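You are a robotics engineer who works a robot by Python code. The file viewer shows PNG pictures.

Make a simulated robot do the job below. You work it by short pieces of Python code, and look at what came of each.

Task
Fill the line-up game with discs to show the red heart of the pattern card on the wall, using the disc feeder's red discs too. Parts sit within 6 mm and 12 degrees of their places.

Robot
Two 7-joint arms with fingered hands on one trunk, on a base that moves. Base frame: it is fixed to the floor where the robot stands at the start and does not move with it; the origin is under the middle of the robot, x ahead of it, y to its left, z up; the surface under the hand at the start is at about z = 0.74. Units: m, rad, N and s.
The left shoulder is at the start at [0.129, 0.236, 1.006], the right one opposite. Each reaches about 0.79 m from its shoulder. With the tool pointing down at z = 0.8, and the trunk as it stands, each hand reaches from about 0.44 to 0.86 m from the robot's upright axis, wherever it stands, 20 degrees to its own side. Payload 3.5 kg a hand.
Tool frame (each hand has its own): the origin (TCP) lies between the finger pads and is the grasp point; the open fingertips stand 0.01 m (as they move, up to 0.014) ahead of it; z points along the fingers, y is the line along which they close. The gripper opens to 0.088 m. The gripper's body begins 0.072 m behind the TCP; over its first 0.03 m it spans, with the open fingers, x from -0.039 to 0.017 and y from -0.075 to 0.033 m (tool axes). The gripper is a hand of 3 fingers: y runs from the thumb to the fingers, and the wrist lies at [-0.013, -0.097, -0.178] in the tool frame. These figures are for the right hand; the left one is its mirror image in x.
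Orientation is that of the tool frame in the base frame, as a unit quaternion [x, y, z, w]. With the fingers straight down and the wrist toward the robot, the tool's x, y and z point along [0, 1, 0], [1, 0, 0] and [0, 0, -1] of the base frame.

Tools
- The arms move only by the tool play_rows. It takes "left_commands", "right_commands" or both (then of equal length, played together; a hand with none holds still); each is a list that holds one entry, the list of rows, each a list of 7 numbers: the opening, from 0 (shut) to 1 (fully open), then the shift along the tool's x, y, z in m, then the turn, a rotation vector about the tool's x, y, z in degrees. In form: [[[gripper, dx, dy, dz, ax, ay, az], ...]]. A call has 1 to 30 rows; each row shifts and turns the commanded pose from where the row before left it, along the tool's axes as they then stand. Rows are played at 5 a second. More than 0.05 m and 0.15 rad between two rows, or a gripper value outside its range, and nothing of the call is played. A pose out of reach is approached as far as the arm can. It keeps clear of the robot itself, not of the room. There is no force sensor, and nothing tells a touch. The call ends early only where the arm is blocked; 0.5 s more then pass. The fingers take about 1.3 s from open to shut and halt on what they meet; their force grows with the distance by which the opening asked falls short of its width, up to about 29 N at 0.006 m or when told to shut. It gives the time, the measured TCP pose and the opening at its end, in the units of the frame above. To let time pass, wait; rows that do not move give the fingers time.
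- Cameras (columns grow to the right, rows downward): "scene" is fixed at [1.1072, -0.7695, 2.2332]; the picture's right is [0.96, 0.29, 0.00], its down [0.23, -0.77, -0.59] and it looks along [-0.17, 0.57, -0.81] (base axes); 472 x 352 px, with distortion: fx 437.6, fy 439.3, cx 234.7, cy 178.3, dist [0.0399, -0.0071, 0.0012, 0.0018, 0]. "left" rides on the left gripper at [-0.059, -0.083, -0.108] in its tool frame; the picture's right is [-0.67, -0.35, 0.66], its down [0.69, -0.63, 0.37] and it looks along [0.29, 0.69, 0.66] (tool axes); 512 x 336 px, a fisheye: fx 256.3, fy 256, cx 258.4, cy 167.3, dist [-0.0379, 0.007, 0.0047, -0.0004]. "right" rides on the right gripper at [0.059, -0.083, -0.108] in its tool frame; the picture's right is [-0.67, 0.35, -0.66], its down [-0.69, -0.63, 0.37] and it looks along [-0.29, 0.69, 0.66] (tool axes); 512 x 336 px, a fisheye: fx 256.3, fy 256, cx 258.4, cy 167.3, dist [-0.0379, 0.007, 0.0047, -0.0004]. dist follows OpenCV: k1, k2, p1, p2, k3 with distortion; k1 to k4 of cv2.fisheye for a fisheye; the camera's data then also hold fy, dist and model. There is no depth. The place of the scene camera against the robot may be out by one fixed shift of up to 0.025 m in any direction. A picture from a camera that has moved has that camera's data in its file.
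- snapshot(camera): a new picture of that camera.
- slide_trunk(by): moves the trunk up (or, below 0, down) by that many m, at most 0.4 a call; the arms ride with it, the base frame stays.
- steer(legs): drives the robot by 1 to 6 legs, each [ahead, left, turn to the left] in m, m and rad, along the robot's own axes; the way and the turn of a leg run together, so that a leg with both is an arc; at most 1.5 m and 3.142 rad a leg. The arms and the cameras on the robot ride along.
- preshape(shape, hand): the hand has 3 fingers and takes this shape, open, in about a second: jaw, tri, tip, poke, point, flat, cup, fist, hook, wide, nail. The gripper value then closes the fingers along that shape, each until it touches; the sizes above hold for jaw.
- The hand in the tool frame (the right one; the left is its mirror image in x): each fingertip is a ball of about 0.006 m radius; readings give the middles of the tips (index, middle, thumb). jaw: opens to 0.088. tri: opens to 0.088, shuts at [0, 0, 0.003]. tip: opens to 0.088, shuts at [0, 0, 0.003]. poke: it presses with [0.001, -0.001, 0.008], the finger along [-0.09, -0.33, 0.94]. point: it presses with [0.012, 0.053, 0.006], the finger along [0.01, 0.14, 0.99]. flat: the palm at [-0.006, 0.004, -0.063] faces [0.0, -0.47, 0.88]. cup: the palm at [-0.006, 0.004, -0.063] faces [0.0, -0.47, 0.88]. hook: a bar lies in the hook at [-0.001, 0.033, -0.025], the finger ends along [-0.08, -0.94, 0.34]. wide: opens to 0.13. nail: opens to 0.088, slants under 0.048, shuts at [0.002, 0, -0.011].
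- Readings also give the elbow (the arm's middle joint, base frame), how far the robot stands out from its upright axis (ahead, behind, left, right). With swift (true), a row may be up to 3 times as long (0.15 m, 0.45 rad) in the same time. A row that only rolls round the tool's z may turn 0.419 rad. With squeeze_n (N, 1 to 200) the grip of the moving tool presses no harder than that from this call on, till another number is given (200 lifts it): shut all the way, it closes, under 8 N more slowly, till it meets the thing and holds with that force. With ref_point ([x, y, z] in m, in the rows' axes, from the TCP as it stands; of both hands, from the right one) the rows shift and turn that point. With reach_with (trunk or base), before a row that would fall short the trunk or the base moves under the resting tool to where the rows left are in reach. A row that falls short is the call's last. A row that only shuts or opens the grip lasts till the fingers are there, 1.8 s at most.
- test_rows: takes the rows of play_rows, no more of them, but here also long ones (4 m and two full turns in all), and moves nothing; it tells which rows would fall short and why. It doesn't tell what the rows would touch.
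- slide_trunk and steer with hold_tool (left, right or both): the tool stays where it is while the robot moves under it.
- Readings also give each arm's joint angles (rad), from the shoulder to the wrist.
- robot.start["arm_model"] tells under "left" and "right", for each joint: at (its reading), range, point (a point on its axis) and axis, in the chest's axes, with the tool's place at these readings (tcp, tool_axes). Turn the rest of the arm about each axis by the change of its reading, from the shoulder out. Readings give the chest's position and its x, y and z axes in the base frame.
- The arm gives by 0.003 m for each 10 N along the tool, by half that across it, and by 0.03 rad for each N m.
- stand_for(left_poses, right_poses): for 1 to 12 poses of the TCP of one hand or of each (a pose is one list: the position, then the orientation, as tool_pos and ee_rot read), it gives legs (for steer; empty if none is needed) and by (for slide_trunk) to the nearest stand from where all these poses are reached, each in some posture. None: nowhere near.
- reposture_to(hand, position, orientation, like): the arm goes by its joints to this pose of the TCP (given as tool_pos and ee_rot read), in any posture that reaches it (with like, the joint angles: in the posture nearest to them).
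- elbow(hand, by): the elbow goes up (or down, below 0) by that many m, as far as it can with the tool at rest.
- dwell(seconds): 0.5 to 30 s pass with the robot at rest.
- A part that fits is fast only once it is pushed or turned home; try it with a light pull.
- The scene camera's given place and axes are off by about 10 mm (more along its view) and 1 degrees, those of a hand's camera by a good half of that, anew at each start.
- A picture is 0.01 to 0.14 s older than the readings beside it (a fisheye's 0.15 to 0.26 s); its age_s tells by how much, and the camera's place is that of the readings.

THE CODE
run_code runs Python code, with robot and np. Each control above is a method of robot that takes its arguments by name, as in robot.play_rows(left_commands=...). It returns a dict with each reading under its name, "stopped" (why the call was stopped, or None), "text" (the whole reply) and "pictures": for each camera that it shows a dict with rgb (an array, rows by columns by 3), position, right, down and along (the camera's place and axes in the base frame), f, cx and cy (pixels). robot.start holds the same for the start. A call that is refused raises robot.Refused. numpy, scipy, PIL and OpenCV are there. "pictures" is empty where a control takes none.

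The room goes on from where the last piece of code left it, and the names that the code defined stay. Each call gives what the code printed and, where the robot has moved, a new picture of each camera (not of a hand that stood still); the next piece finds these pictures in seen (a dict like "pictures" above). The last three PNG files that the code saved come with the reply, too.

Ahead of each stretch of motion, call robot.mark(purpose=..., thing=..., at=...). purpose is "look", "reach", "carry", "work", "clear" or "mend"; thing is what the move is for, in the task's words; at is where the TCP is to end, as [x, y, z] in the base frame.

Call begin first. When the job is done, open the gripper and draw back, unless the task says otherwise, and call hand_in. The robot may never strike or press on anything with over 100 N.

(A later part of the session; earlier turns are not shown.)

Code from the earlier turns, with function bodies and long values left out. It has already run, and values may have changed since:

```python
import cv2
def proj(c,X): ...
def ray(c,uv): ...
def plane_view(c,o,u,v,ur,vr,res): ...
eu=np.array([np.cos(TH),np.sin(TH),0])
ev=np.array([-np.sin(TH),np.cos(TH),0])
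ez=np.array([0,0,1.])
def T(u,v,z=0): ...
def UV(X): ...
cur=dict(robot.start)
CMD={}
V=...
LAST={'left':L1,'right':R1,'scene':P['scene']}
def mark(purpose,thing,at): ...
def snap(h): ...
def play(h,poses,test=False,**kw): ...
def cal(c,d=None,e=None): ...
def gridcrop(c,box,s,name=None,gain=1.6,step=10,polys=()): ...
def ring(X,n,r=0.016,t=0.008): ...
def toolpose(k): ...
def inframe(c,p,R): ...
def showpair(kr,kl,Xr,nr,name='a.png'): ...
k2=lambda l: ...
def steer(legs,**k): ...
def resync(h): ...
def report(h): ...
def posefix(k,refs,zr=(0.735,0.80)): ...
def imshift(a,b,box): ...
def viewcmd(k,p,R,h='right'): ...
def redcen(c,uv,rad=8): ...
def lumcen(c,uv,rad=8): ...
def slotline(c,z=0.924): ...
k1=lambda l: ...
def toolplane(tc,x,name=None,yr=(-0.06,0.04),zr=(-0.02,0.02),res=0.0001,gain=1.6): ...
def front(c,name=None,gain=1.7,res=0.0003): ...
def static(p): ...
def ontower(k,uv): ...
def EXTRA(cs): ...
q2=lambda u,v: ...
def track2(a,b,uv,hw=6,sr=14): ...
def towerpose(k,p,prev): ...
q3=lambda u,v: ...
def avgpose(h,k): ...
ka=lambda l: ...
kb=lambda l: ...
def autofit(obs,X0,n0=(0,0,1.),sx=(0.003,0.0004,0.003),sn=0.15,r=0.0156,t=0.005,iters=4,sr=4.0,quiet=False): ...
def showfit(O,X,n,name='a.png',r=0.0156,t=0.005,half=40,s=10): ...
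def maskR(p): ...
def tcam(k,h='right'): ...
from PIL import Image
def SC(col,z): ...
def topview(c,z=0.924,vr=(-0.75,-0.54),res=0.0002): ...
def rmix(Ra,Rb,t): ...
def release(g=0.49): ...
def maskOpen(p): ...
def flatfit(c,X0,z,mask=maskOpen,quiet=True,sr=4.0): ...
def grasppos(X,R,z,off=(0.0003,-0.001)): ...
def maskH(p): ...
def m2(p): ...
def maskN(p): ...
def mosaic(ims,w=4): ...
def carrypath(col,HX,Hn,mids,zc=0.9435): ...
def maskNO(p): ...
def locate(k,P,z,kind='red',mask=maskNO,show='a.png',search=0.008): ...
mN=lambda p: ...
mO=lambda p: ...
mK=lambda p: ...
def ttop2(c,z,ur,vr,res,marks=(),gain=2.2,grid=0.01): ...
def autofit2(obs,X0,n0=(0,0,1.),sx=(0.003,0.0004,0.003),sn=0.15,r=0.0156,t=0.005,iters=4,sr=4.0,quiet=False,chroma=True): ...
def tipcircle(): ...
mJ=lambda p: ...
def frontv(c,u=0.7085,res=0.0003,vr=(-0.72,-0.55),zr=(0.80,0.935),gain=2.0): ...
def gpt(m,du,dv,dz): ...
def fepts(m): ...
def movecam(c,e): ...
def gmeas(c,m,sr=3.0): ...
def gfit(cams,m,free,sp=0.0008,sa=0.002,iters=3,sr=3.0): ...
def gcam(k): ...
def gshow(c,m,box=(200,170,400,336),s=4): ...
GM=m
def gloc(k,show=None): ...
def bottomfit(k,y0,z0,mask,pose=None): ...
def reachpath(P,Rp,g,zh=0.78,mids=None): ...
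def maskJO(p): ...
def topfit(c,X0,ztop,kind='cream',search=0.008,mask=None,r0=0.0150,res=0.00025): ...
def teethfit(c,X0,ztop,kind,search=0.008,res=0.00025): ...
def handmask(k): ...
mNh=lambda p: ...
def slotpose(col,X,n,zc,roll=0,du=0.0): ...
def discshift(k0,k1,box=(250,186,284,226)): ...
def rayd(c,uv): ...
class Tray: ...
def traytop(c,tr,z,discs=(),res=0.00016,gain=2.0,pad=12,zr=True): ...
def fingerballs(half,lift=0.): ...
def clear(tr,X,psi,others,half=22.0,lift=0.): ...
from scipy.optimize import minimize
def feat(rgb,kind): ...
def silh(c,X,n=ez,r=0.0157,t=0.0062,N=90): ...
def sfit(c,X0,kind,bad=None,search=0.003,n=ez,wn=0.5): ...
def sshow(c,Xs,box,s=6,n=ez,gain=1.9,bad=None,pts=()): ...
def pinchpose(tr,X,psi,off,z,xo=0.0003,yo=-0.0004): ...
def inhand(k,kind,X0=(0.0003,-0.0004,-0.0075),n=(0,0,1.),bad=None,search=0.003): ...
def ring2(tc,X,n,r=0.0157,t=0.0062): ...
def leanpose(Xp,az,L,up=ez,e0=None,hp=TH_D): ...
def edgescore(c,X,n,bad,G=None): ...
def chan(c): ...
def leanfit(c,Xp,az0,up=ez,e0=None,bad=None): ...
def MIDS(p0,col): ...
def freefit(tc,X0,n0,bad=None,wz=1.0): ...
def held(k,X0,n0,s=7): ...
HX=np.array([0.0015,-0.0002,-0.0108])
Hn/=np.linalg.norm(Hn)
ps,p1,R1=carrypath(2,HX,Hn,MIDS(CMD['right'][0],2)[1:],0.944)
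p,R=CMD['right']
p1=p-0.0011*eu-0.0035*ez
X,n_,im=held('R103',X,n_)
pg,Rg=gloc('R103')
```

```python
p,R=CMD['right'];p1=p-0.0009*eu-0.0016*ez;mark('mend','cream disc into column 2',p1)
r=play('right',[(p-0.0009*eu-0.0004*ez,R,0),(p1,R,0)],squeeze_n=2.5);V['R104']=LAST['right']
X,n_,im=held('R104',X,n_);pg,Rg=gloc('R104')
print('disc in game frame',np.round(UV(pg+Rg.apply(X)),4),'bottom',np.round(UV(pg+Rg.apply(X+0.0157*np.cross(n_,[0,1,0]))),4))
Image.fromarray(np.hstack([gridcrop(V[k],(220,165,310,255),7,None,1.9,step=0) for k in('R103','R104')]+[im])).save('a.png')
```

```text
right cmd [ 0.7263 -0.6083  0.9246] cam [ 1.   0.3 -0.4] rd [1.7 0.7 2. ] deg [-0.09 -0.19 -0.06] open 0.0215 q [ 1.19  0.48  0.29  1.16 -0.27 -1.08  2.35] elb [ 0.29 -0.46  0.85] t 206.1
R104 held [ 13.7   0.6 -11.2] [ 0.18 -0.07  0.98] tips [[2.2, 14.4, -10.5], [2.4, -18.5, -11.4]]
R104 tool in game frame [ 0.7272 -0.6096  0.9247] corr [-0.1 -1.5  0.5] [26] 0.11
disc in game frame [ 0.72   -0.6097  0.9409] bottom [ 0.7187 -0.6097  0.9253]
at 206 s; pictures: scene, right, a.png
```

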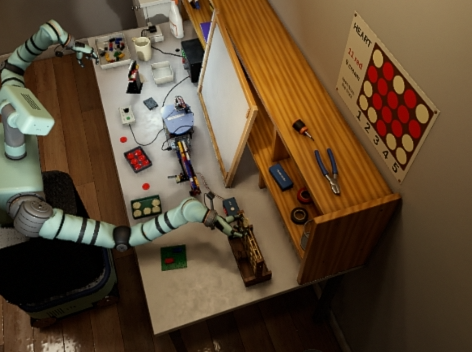

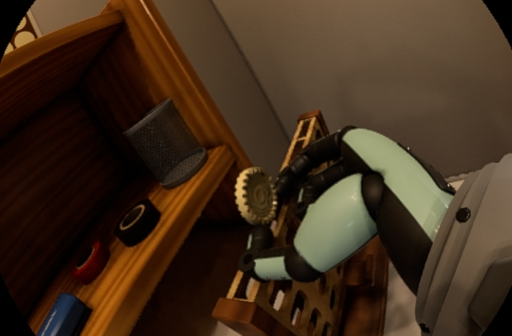

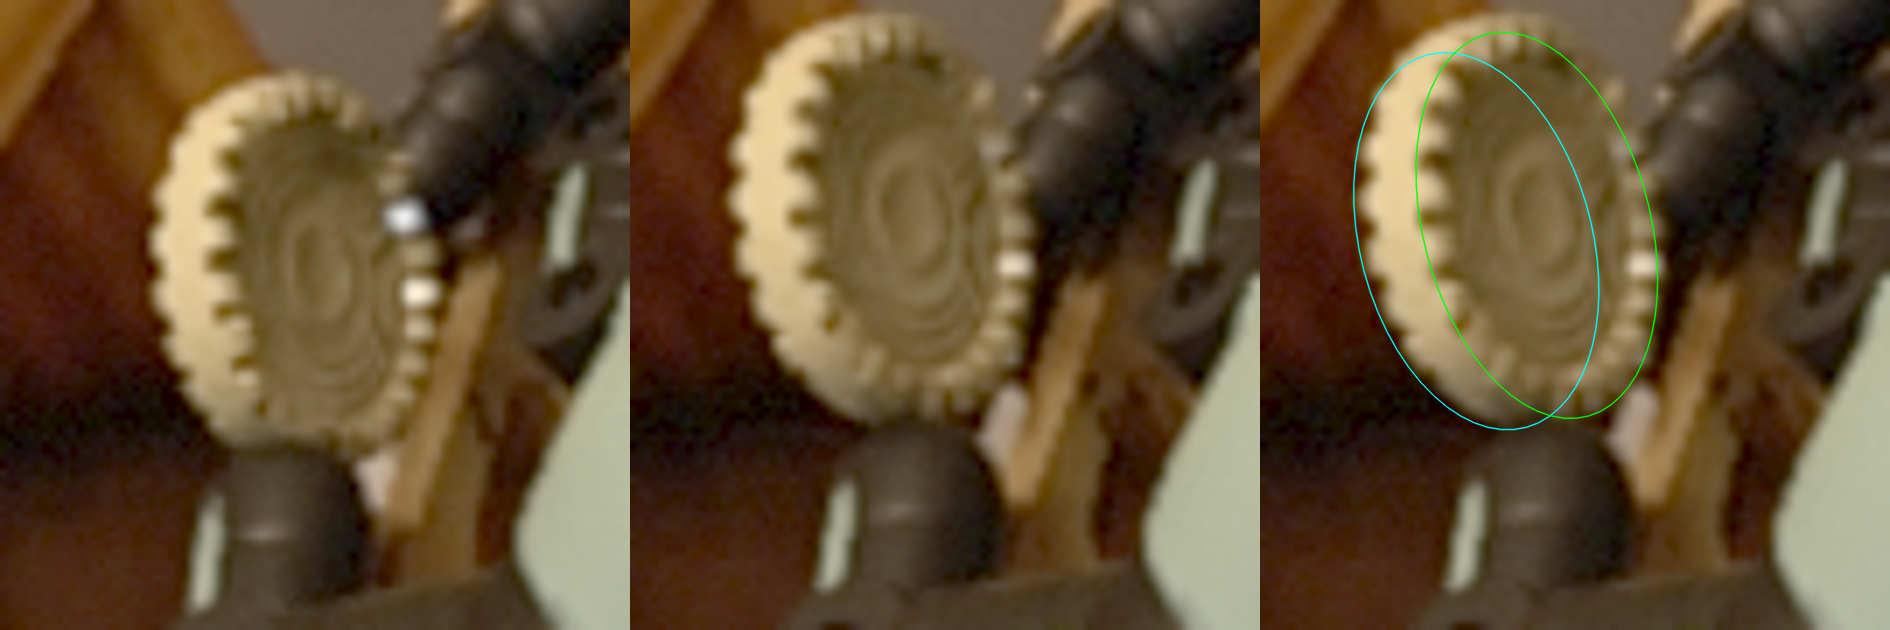

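```python
r=robot.snapshot(camera='right');c=r['pictures']['right'];c['hand']='right';V['R105']=c;print(r.get('clock'),r.get('right_opening'),r.get('right_fingertips'))
Image.fromarray(np.hstack([gridcrop(V[k],(220,155,310,245),7,None,1.9,step=0) for k in('R104','R105')])).save('a.png')
```

```text
None None None
at 206 s; pictures: a.png
```

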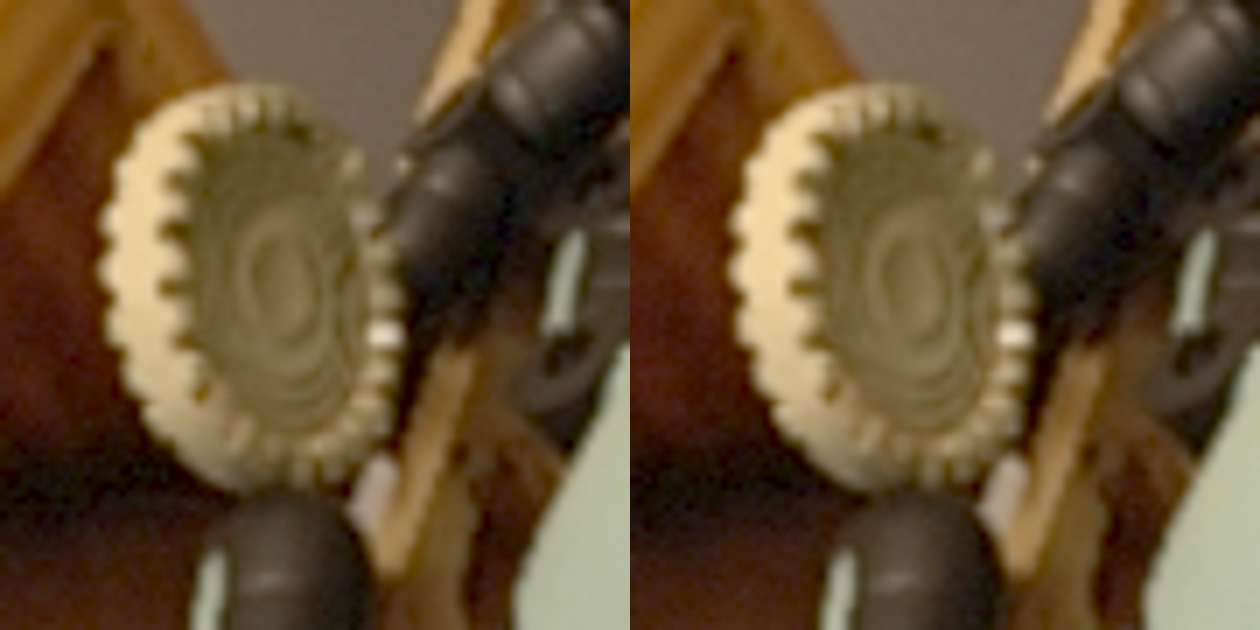

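```python
tc=tcam('R105');B0=np.zeros((336,512),np.uint8);B0[222:,240:285]=1;B0[180:205,272:300]=1
G=chan(tc)
def fit5(tc,X0,n0,bad,w=(0.0001,0.003,0.0005,0.0001,0.0005)):
    G=chan(tc);bad=bad.astype(float);n0=np.array(n0)/np.linalg.norm(n0)
    def pose(p):
        n=n0+np.array([p[3],p[4],0])/20;return np.array(X0)+p[:3]/1000,n/np.linalg.norm(n)
    f=lambda p:-edgescore(tc,*pose(p),bad,G)+np.dot(w,p**2)
    best=None
    for x0 in sorted([(f(np.array([a,0,b,c_,d])),a,0,b,c_,d) for a in(-2,-1,0,1,2) for b in(-2,-1,0,1) for c_ in(-2,0,2) for d in(-1.,0,1)])[:4]:
        x0=np.array(x0[1:],float);s=minimize(f,x0,method='Nelder-Mead',options=dict(initial_simplex=x0+np.vstack([np.zeros(5),np.eye(5)*0.5]),xatol=0.03,fatol=1e-6,maxiter=900))
        if best is None or s.fun<best.fun: best=s
    return pose(best.x)
ims=[]
for y0 in(-0.0015,-0.0005):
    X,n_=fit5(tc,(0.0145,y0,-0.0135),(0.25,-0.05,0.96),B0,w=(0.0001,0.05,0.0001,0.0001,0.0005))
    print(np.round(X*1000,1),np.round(n_,2),'centre',np.round(UV(pg+Rg.apply(X)),4),'bottom',np.round(UV(pg+Rg.apply(X+0.0157*np.cross(n_,[0,1,0]))),4),'n',np.round(UV(Rg.apply(n_)),3))
    ims.append(gridcrop(tc,(220,155,310,245),9,None,1.9,step=0,polys=list(ring(X,n_,r=0.0157,t=0.0062))))
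Image.fromarray(np.hstack(ims)).save('a.png');print(GM);gloc('R105','b.png')
```

```text
[ 15.9  -1.5 -15.5] [ 0.17 -0.07  0.98] centre [ 0.7166 -0.6074  0.9441] bottom [ 0.715  -0.6074  0.9285] n [ 0.995  0.012 -0.104]
[ 15.4  -0.5 -14.6] [ 0.17 -0.04  0.98] centre [ 0.7173 -0.6084  0.9434] bottom [ 0.7158 -0.6084  0.9278] n [ 0.995 -0.011 -0.096]
{'uc': np.float64(0.7189351939658811), 'zt': np.float64(0.9230158025900057), 'v0': np.float64(-0.6446254892672898), 'yaw': np.float64(0.0059091804716091215), 'hs': np.float64(0.0064720644292262704), 'ff': np.float64(0.008319403559689008), 'pv': np.float64(0.03622978945813099), 'pz': np.float64(0.031229270782542232), 'h0': np.float64(0.007346710129727083), 'w': np.float64(0.011815637369816388)}
R105 tool in game frame [ 0.7272 -0.6096  0.9247] corr [ 0.1 -1.3  0.5] [26] 0.12
at 206 s; pictures: a.png, b.png
```

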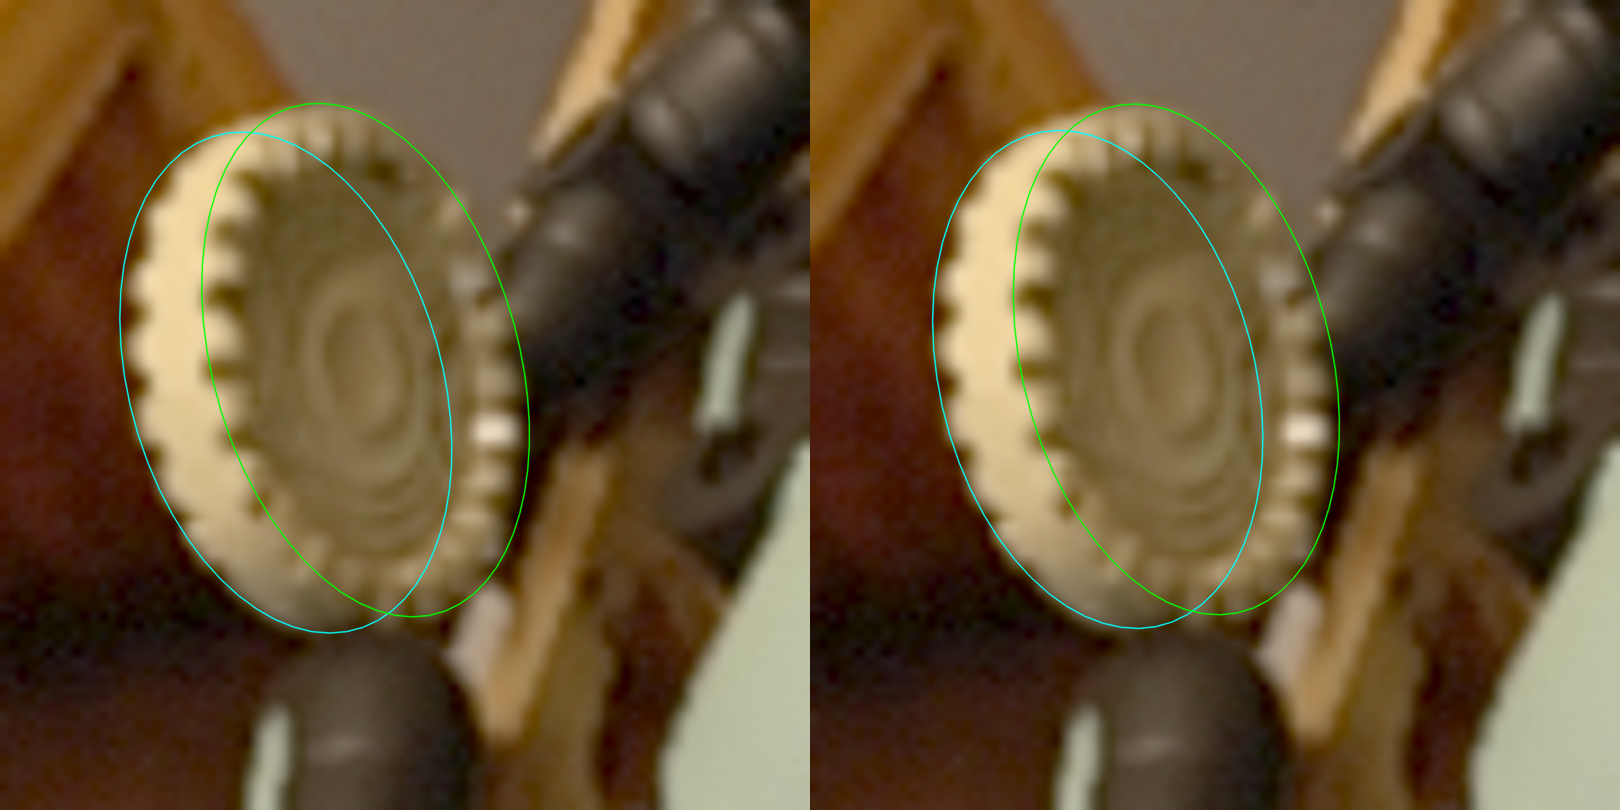

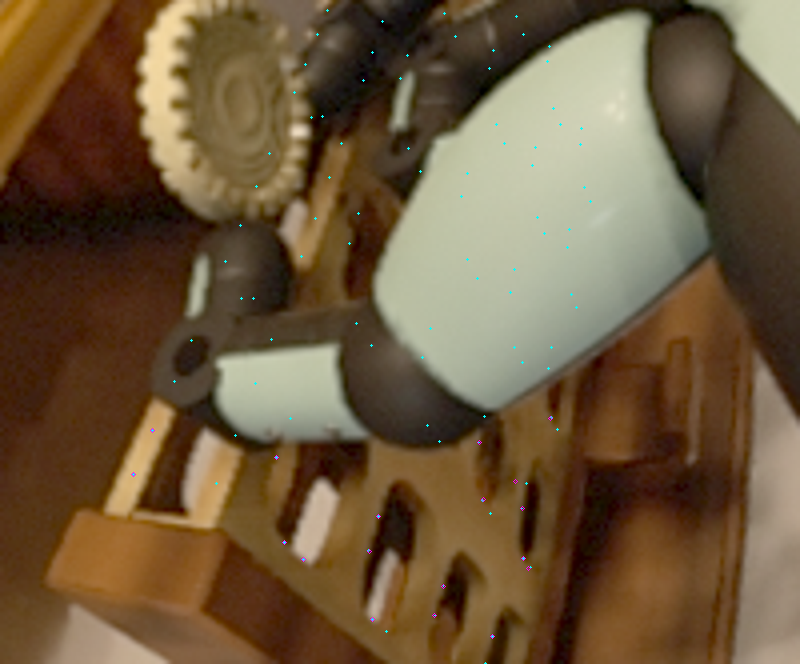

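```python
def gview(k):
    c=gcam(k);mm,E_,N,med,sd=gfit([c],GM,[],iters=3,sp=0.0012);return movecam(c,E_[0])
def slotview(k,col,z=0.923,res=0.0001,c=None):
    c=gview(k) if c is None else c;v=GM['v0']-GM['pv']*(col-3);uc=GM['uc']+GM['yaw']*(v-GM['v0'])
    im=plane_view(c,T(uc,v,z),-ev,-eu,(-0.022,0.022),(-0.016,0.012),res);im=np.clip(255*(im/255.)**(1/1.8),0,255).astype(np.uint8).copy()
    for du in(-0.004,0.004):
        for x in range(0,im.shape[1],20): cv2.circle(im,(x,int(round((0.016-du)/res))),1,(0,255,255),-1)
    cv2.line(im,(220,250),(220,280),(0,255,0),1);cv2.putText(im,k,(3,14),0,0.5,(0,255,255),1)
    return im
ims=[slotview(k,cc) for k,cc in[('R65',3),('R66',3),('R67',3),('R68',3),('R69',3),('R86',4),('R87',4),('R88',4),('R101',2),('R102',2),('R103',2),('R105',2)]]
Image.fromarray(mosaic(ims,4)).save('a.png')
for k in('R65','R66','R67','R68','R69','R86','R87','R88'): gloc(k)
```

```text
R65 tool in game frame [ 0.7153 -0.6444  0.9446] corr [ 0.8  0.2 -0.6] [44] 0.09
R66 tool in game frame [ 0.7137 -0.6448  0.9389] corr [ 0.1 -0.9 -0.1] [39] 0.09
R67 tool in game frame [ 0.7152 -0.6444  0.9396] corr [-1.2 -1.5 -0. ] [40] 0.1
R68 tool in game frame [ 0.7167 -0.6448  0.9416] corr [2.1 0.4 0.2] [41] 0.1
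R69 tool in game frame [ 0.7166 -0.6451  0.9367] corr [ 1.1 -0.6  0.3] [38] 0.12
R86 tool in game frame [ 0.7306 -0.6795  0.9436] corr [ 0.8  1.9 -0.4] [28] 0.13
R87 tool in game frame [ 0.7291 -0.6805  0.9392] corr [ 0.3  0.3 -1.1] [29] 0.2
R88 tool in game frame [ 0.7305 -0.6799  0.9342] corr [-0.7  1.   0.3] [30] 0.14
at 206 s; pictures: a.png
```

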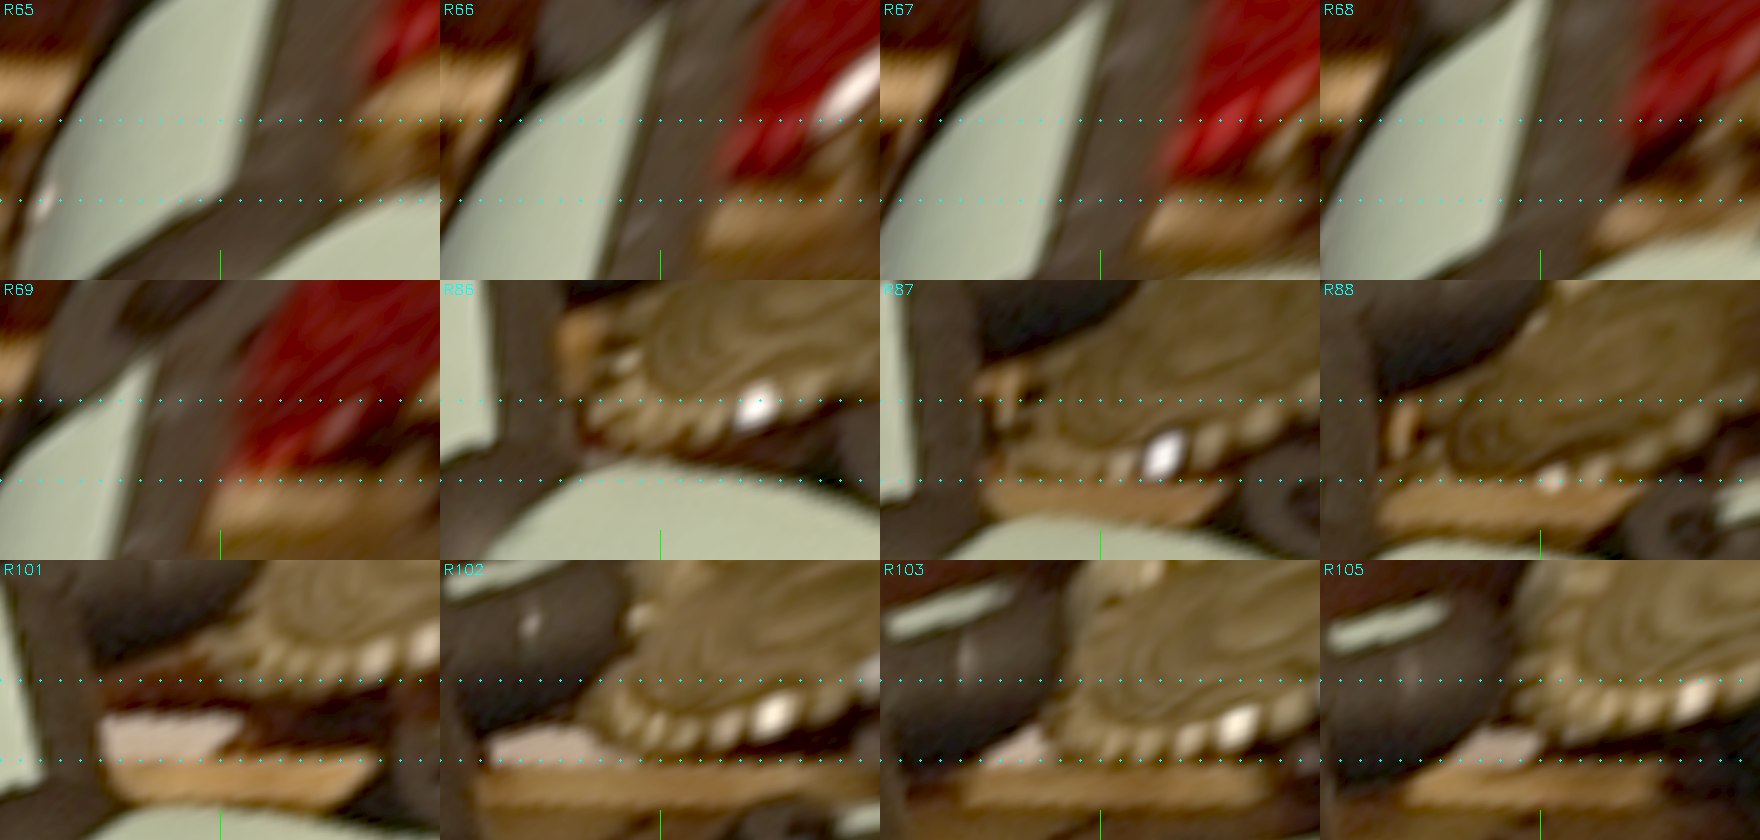

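```python
def facepatch(k,X,n,half=0.019,res=0.00012,off=0.0031,gain=1.8):
    tc=tcam(k);e1=np.cross(n,[0,1,0]);e1/=np.linalg.norm(e1);e2=np.cross(n,e1)
    im=plane_view(tc,X-n*off,-e2,e1,(-half,half),(-half,half),res).astype(float);im=np.clip(255*(im/255.)**(1/gain),0,255).astype(np.uint8).copy()
    cx=int(half/res)
    for r_ in(0.0157,0.0125): 
        for a in np.arange(0,6.28,0.13): cv2.circle(im,(int(cx+r_/res*np.cos(a)),int(cx+r_/res*np.sin(a))),1,(0,255,255),-1)
    cv2.drawMarker(im,(cx,cx),(0,255,255),0,9,1);return im
for k,uv in(('R102',(267.6,210.2)),('R103',(265.2,202.4)),('R105',(259.8,194.9))):
    tc=tcam(k);d=ray(tc,uv)[0];P_=tc['position']+d*(0.0006-tc['position'][1])/d[1];print(k,np.round(P_*1000,1))
nn=lambda a,b:np.array([a,b,np.sqrt(1-a*a-b*b)])
ims=[facepatch('R102',np.array([4.0,0.1,-11.1])/1000,nn(0.29,-0.07)),facepatch('R103',np.array([8.8,0.5,-11.5])/1000,nn(0.27,-0.02))]
for X_,a in(((15.0,0.1,-14.0),0.17),((14.3,0.1,-13.2),0.22),((14.3,0.1,-13.2),0.27)): ims.append(facepatch('R105',np.array(X_)/1000,nn(a,-0.04)))
Image.fromarray(np.hstack(ims)).save('a.png')
```

```text
R102 [  2.7   0.6 -10.2]
R103 [  8.4   0.6 -13.7]
R105 [ 14.3   0.6 -15. ]
at 206 s; pictures: a.png
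```

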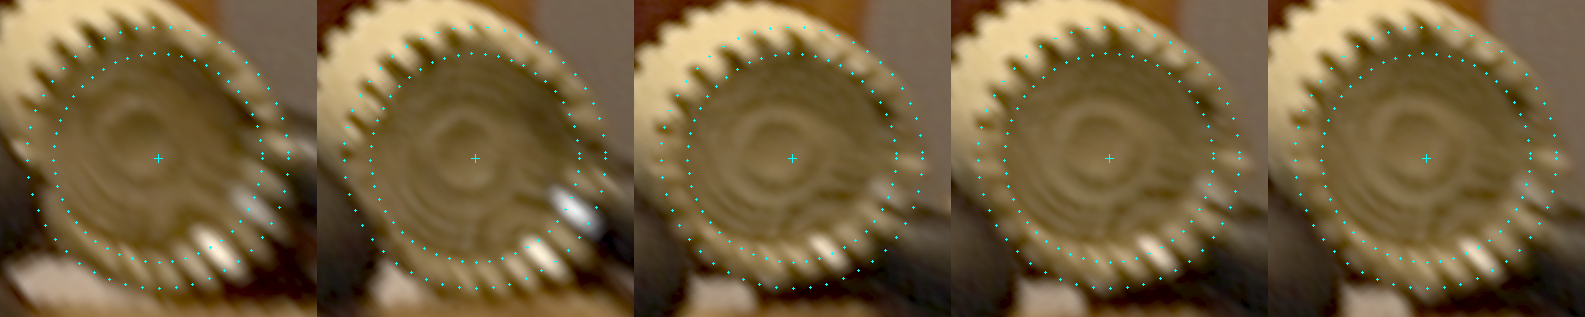

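```python
p,R=CMD['right'];p1=p+0.0015*eu+0.0005*ez;mark('mend','cream disc into column 2',p1)
r=play('right',[(p1,R,0),(p1,R,0.232)]);V['R106']=LAST['right'];print(cur['right_fingertips'])
pg,Rg=gloc('R106')
Image.fromarray(np.hstack([gridcrop(V[k],(220,155,310,245),6,None,1.9,step=0) for k in('R105','R106')])).save('a.png')
Image.fromarray(np.hstack([slotview(k,2) for k in('R103','R105','R106')])).save('b.png')
```

```text
right cmd [ 0.7278 -0.6083  0.9251] cam [-0.6 -0.8  0.4] rd [-0.1 -1.   1.8] deg [-0.08 -0.21 -0.04] open 0.0213 q [ 1.19  0.48  0.29  1.15 -0.27 -1.08  2.35] elb [ 0.29 -0.46  0.85] t 207.0
[[0.0028, 0.0157, -0.0109], [-0.0074, -0.0026, -0.04], [0.0019, -0.0167, -0.0127]]
R106 tool in game frame [ 0.728  -0.6099  0.9251] corr [ 0.7 -0.8 -0.5] [28] 0.24
at 207 s; pictures: scene, a.png, b.png
```

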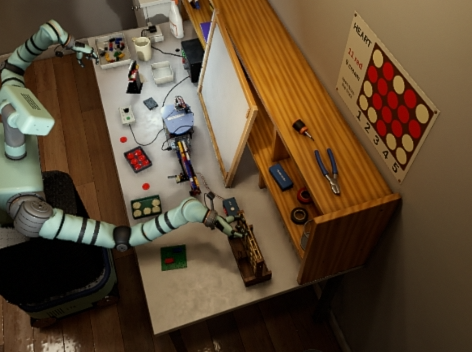

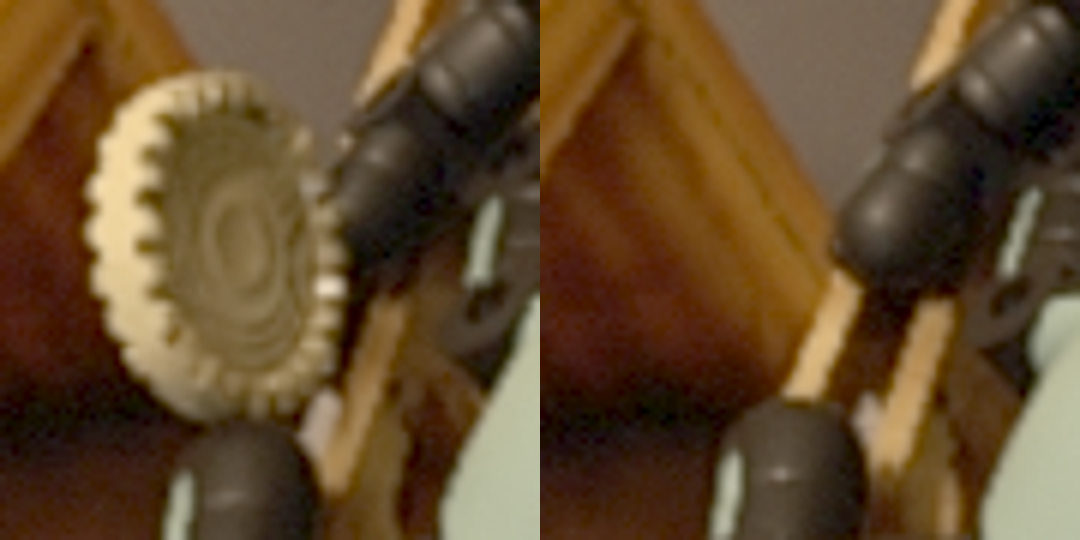

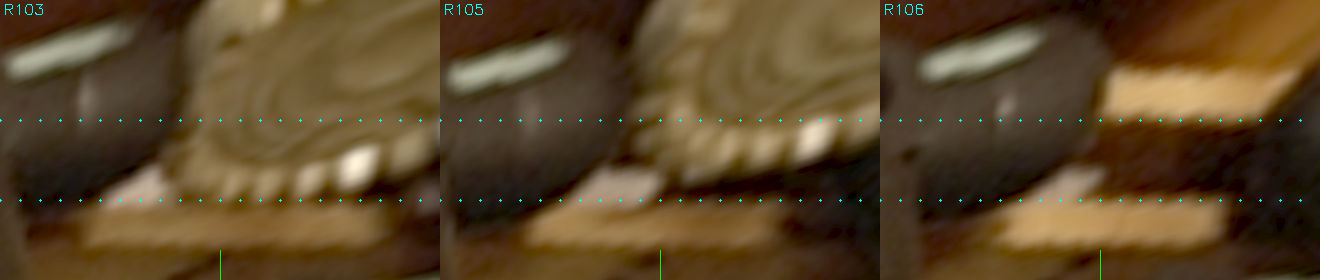

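```python
c=gview('R106');im=frontv(c,vr=(-0.74,-0.53),zr=(0.75,0.935),res=0.0003,gain=2.2)
im2=frontv(gview('R105'),vr=(-0.74,-0.53),zr=(0.75,0.935),res=0.0003,gain=2.2)
Image.fromarray(np.hstack([im2,im])).save('a.png')
s=robot.snapshot(camera='scene')['pictures']['scene'];V['S106']=s;l=snap('left');V['L106']=l
Image.fromarray(np.hstack([gridcrop(x,(205,190,305,300),8,None,1.8,step=0) for x in(V['S89'],s)])).save('b.png')
Image.fromarray(gridcrop(V['R106'],(100,60,512,336),4,None,2.0,step=0)).save('c.png')
```

```text
at 209 s; pictures: a.png, b.png, c.png
```

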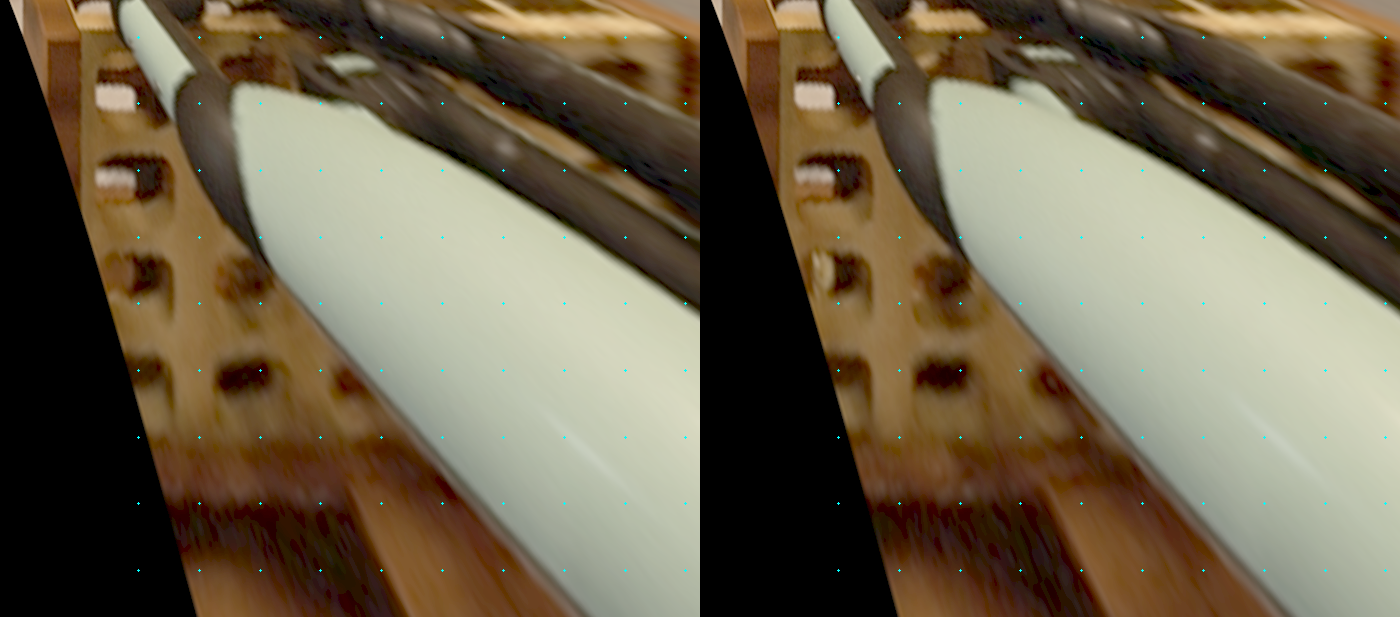

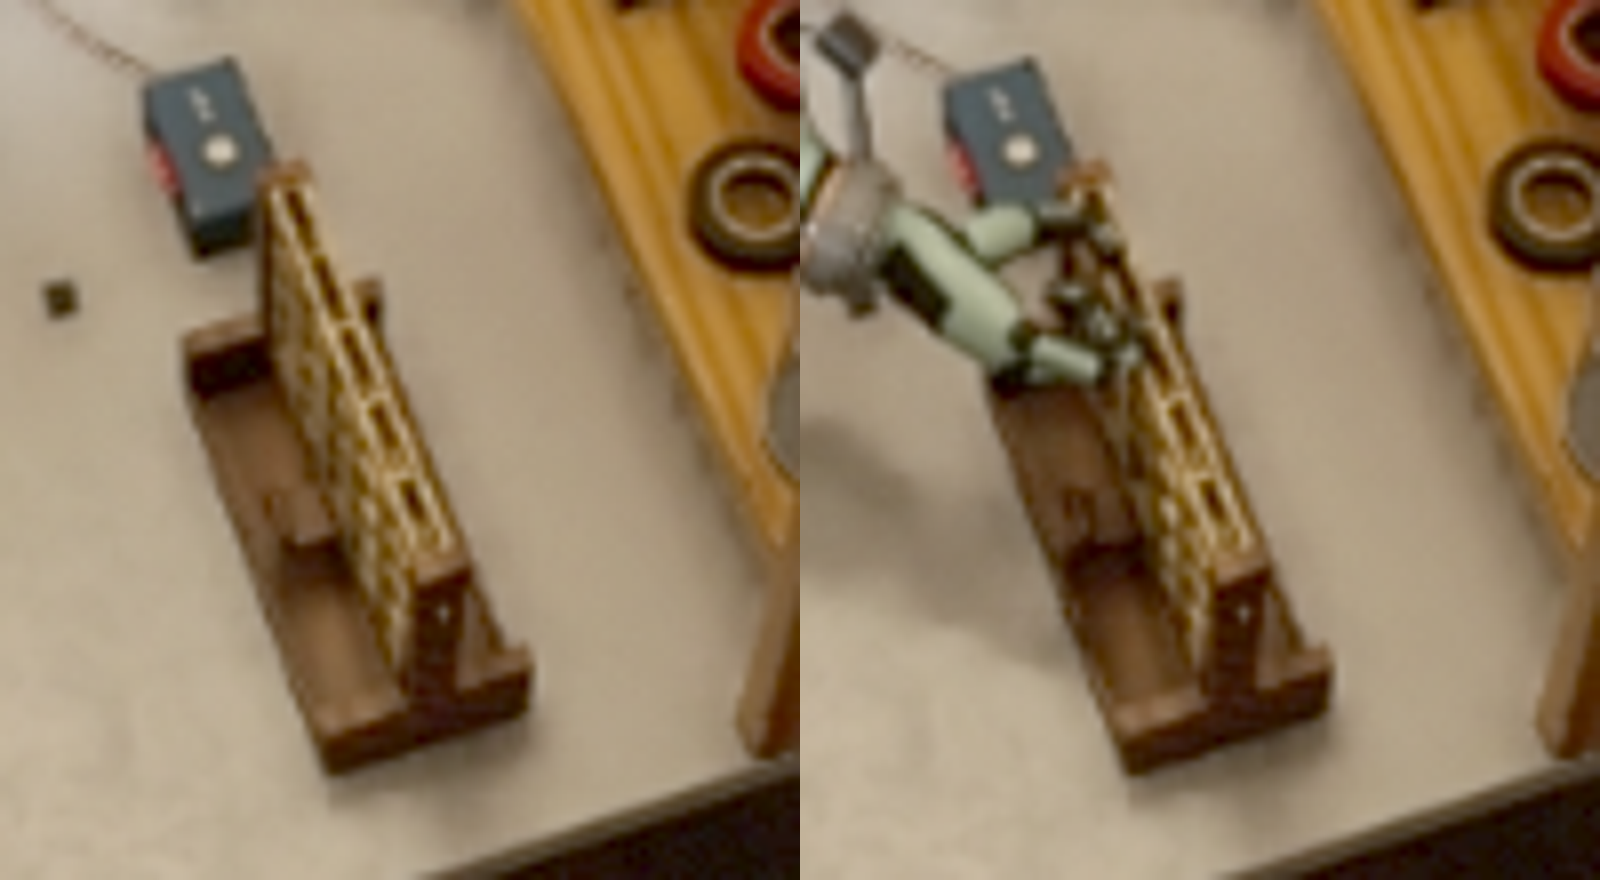

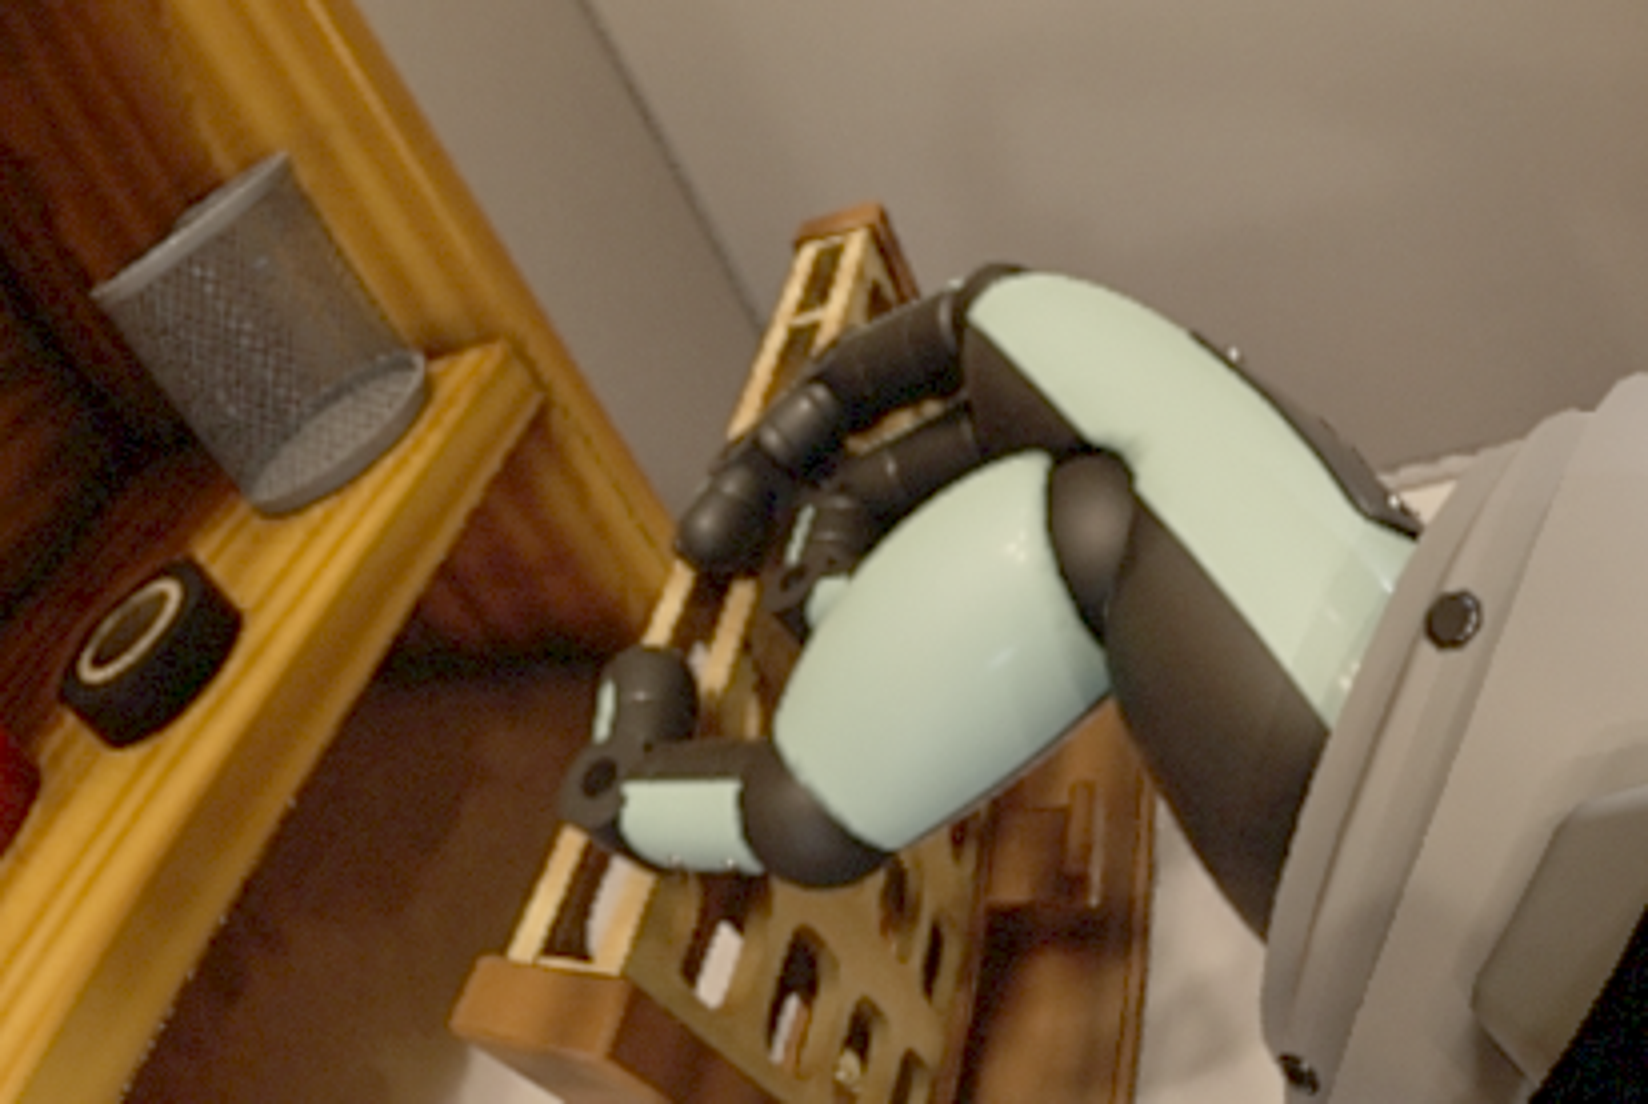

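```python
V['R107']=snap('right');c=gview('R107')
Image.fromarray(np.hstack([gridcrop(V[k],(200,230,400,336),4.5,None,2.3,step=0) for k in('R105','R107')])).save('a.png')
a=V['S89']['rgb'].astype(float);b=V['S106']['rgb'].astype(float);d=np.abs(cv2.GaussianBlur(a-b*a.mean()/b.mean(),(0,0),0.8)).max(2)
Image.fromarray(np.hstack([gridcrop(V['S106'],(130,130,330,352),4,None,1.6,step=0),cv2.resize(np.repeat(np.clip(d[130:352,130:330]*5,0,255).astype(np.uint8)[...,None],3,2),None,fx=4,fy=4)])).save('b.png')
l=cal(V['L106']);uv=proj(l,T(0.72,-0.64,0.8))[0].astype(int);print(uv)
Image.fromarray(gridcrop(l,(max(0,uv[0]-70),max(0,uv[1]-60),min(512,uv[0]+70),min(336,uv[1]+60)),8,None,2.0,step=0)).save('c.png')
```

```text
[465 -91]
Traceback (most recent call last):
  File "code199", line 6, in <module>
    Image.fromarray(gridcrop(l,(max(0,uv[0]-70),max(0,uv[1]-60),min(512,uv[0]+70),min(336,uv[1]+60)),8,None,2.0,step=0)).save('c.png')
                    ~~~~~~~~^^^^^^^^^^^^^^^^^^^^^^^^^^^^^^^^^^^^^^^^^^^^^^^^^^^^^^^^^^^^^^^^^^^^^^^^^^^^^^^^^^^^^^^^^^^
  File "code23", line 4, in gridcrop
    im=np.array(Image.fromarray(im).crop(box).resize((int((box[2]-box[0])*s),int((box[3]-box[1])*s)),Image.BICUBIC))
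                ~~~~~~~~~~~~~~~~~~~~~~~~^^^^^
ValueError: Coordinate 'lower' is less than 'upper'
at 209 s; pictures: a.png, b.png
```

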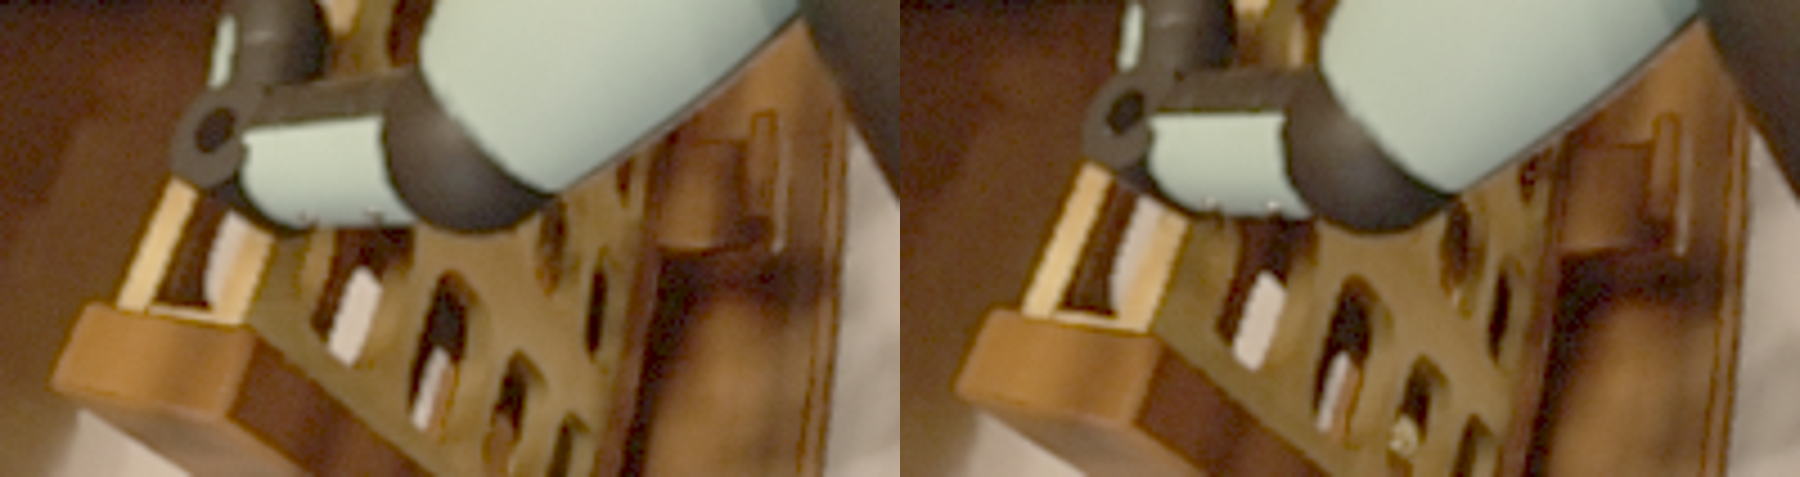

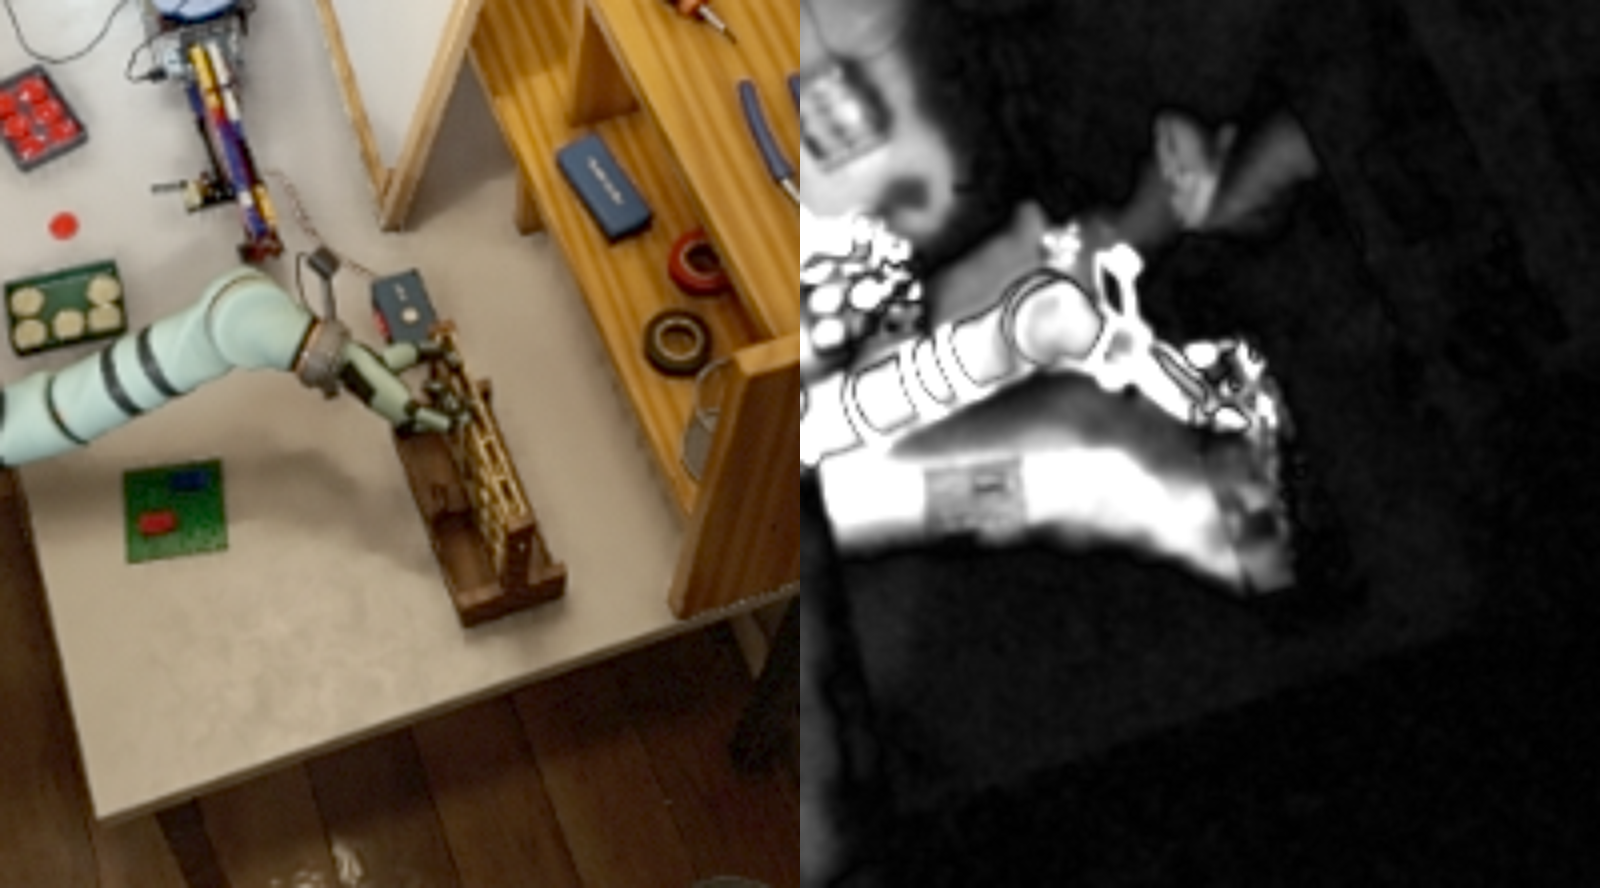

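```python
c=gview('R107');d=ray(c,(312.3,326.5))[0]
for z in(0.775,0.76,0.752,0.746): print(z,np.round(UV(c['position']+d*(z-c['position'][2])/d[2]),3))
cand=[]
for k,cv_ in V.items():
    if k[0] not in 'RL' or 'hand' not in cv_: continue
    cc=cal(cv_);Pq=np.array([T(0.70,v,0.765) for v in(-0.56,-0.64,-0.73)]);uv=proj(cc,Pq)
    ok=((uv[:,0]>15)&(uv[:,0]<500)&(uv[:,1]>5)&(uv[:,1]<330))
    if k[0]=='R': ok&=~((uv[:,0]>290)&(uv[:,1]>130)&(uv[:,1]<130+(uv[:,0]-230)*1.2))
    if ok.sum()>=2: cand.append(k);print(k,np.round(UV(cc['position']),2),np.round(uv[1]),end=' | ')
```

```text
0.775 [ 0.74  -0.591  0.775]
0.76 [ 0.746 -0.596  0.76 ]
0.752 [ 0.75  -0.598  0.752]
0.746 [ 0.752 -0.6    0.746]
R0 [ 0.27 -0.25  1.25] [235. 120.] | R1 [ 0.37 -0.04  1.25] [322. 289.] | L7 [0.39 0.17 1.03] [323. 118.] | L8 [0.39 0.17 1.03] [323. 118.] | L9 [0.39 0.17 1.03] [323. 118.] | L10 [0.38 0.21 1.08] [329. 124.] | L24 [0.32 0.05 1.01] [283. 176.] | L25 [0.32 0.05 1.01] [283. 176.] | L26 [0.31 0.09 1.06] [292. 180.] | R34 [ 0.53 -0.54  0.9 ] [225.  72.] | R35 [ 0.53 -0.55  0.86] [245.  45.] | R36 [ 0.53 -0.55  0.86] [245.  45.] | R37 [ 0.53 -0.55  0.89] [225.  65.] | R38 [ 0.53 -0.55  0.89] [225.  65.] | R39 [ 0.53 -0.55  0.89] [225.  65.] | R40 [ 0.53 -0.55  0.87] [241.  50.] | R41 [ 0.53 -0.55  0.87] [236.  53.] | R42 [ 0.53 -0.55  0.87] [240.  52.] | R43 [ 0.54 -0.55  0.85] [257.  37.] | R44 [ 0.54 -0.55  0.85] [257.  39.] | R45 [ 0.54 -0.55  0.88] [234.  62.] | R47 [ 0.66 -0.56  0.87] [173. 122.] | R48 [ 0.65 -0.56  0.85] [192.  92.] | R49 [ 0.65 -0.56  0.85] [191.  89.] | R50 [ 0.65 -0.56  0.85] [192.  90.] | R51 [ 0.65 -0.56  0.86] [183. 101.] | R52 [ 0.65 -0.56  0.86] [183. 101.] | R54 [ 0.57 -0.45  0.89] [180.  13.] | R61 [ 0.51 -0.38  0.87] [301.  62.] | R62 [ 0.47 -0.4   0.86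] [346. 103.] | R63 [ 0.47 -0.4   0.85] [346. 104.] | R64 [ 0.47 -0.4   0.88] [328. 111.] | R85 [ 0.46 -0.55  0.92] [149. 168.] |
at 209 s; pictures: none, as the robot has not moved
```

```python
def lookat(c,P,half=0.16,res=0.0005,gain=2.2,up=ez):
    """rectified view toward a point"""
    w=P-np.array(c['position']);w/=np.linalg.norm(w);rt=np.cross(w,up);rt/=np.linalg.norm(rt);dn=np.cross(w,rt)
    im=plane_view(c,P,rt,dn,(-half,half),(-half*0.7,half*0.7),res);return np.clip(255*(im/255.)**(1/gain),0,255).astype(np.uint8).copy()
ims=[]
for k in('R85','R64','R45','R43','R47','R49'):
    im=lookat(cal(V[k]),T(0.71,-0.64,0.785),0.14,0.00045,2.6);cv2.putText(im,k,(3,14),0,0.5,(0,255,255),1);ims.append(im)
Image.fromarray(mosaic(ims,3)).save('a.png')
Image.fromarray(np.hstack([lookat(cal(V[k]),T(0.80,-0.6,0.9),0.42,0.001,2.2) for k in('R0','R85')])).save('b.png')
```

```text
at 209 s; pictures: a.png, b.png
```

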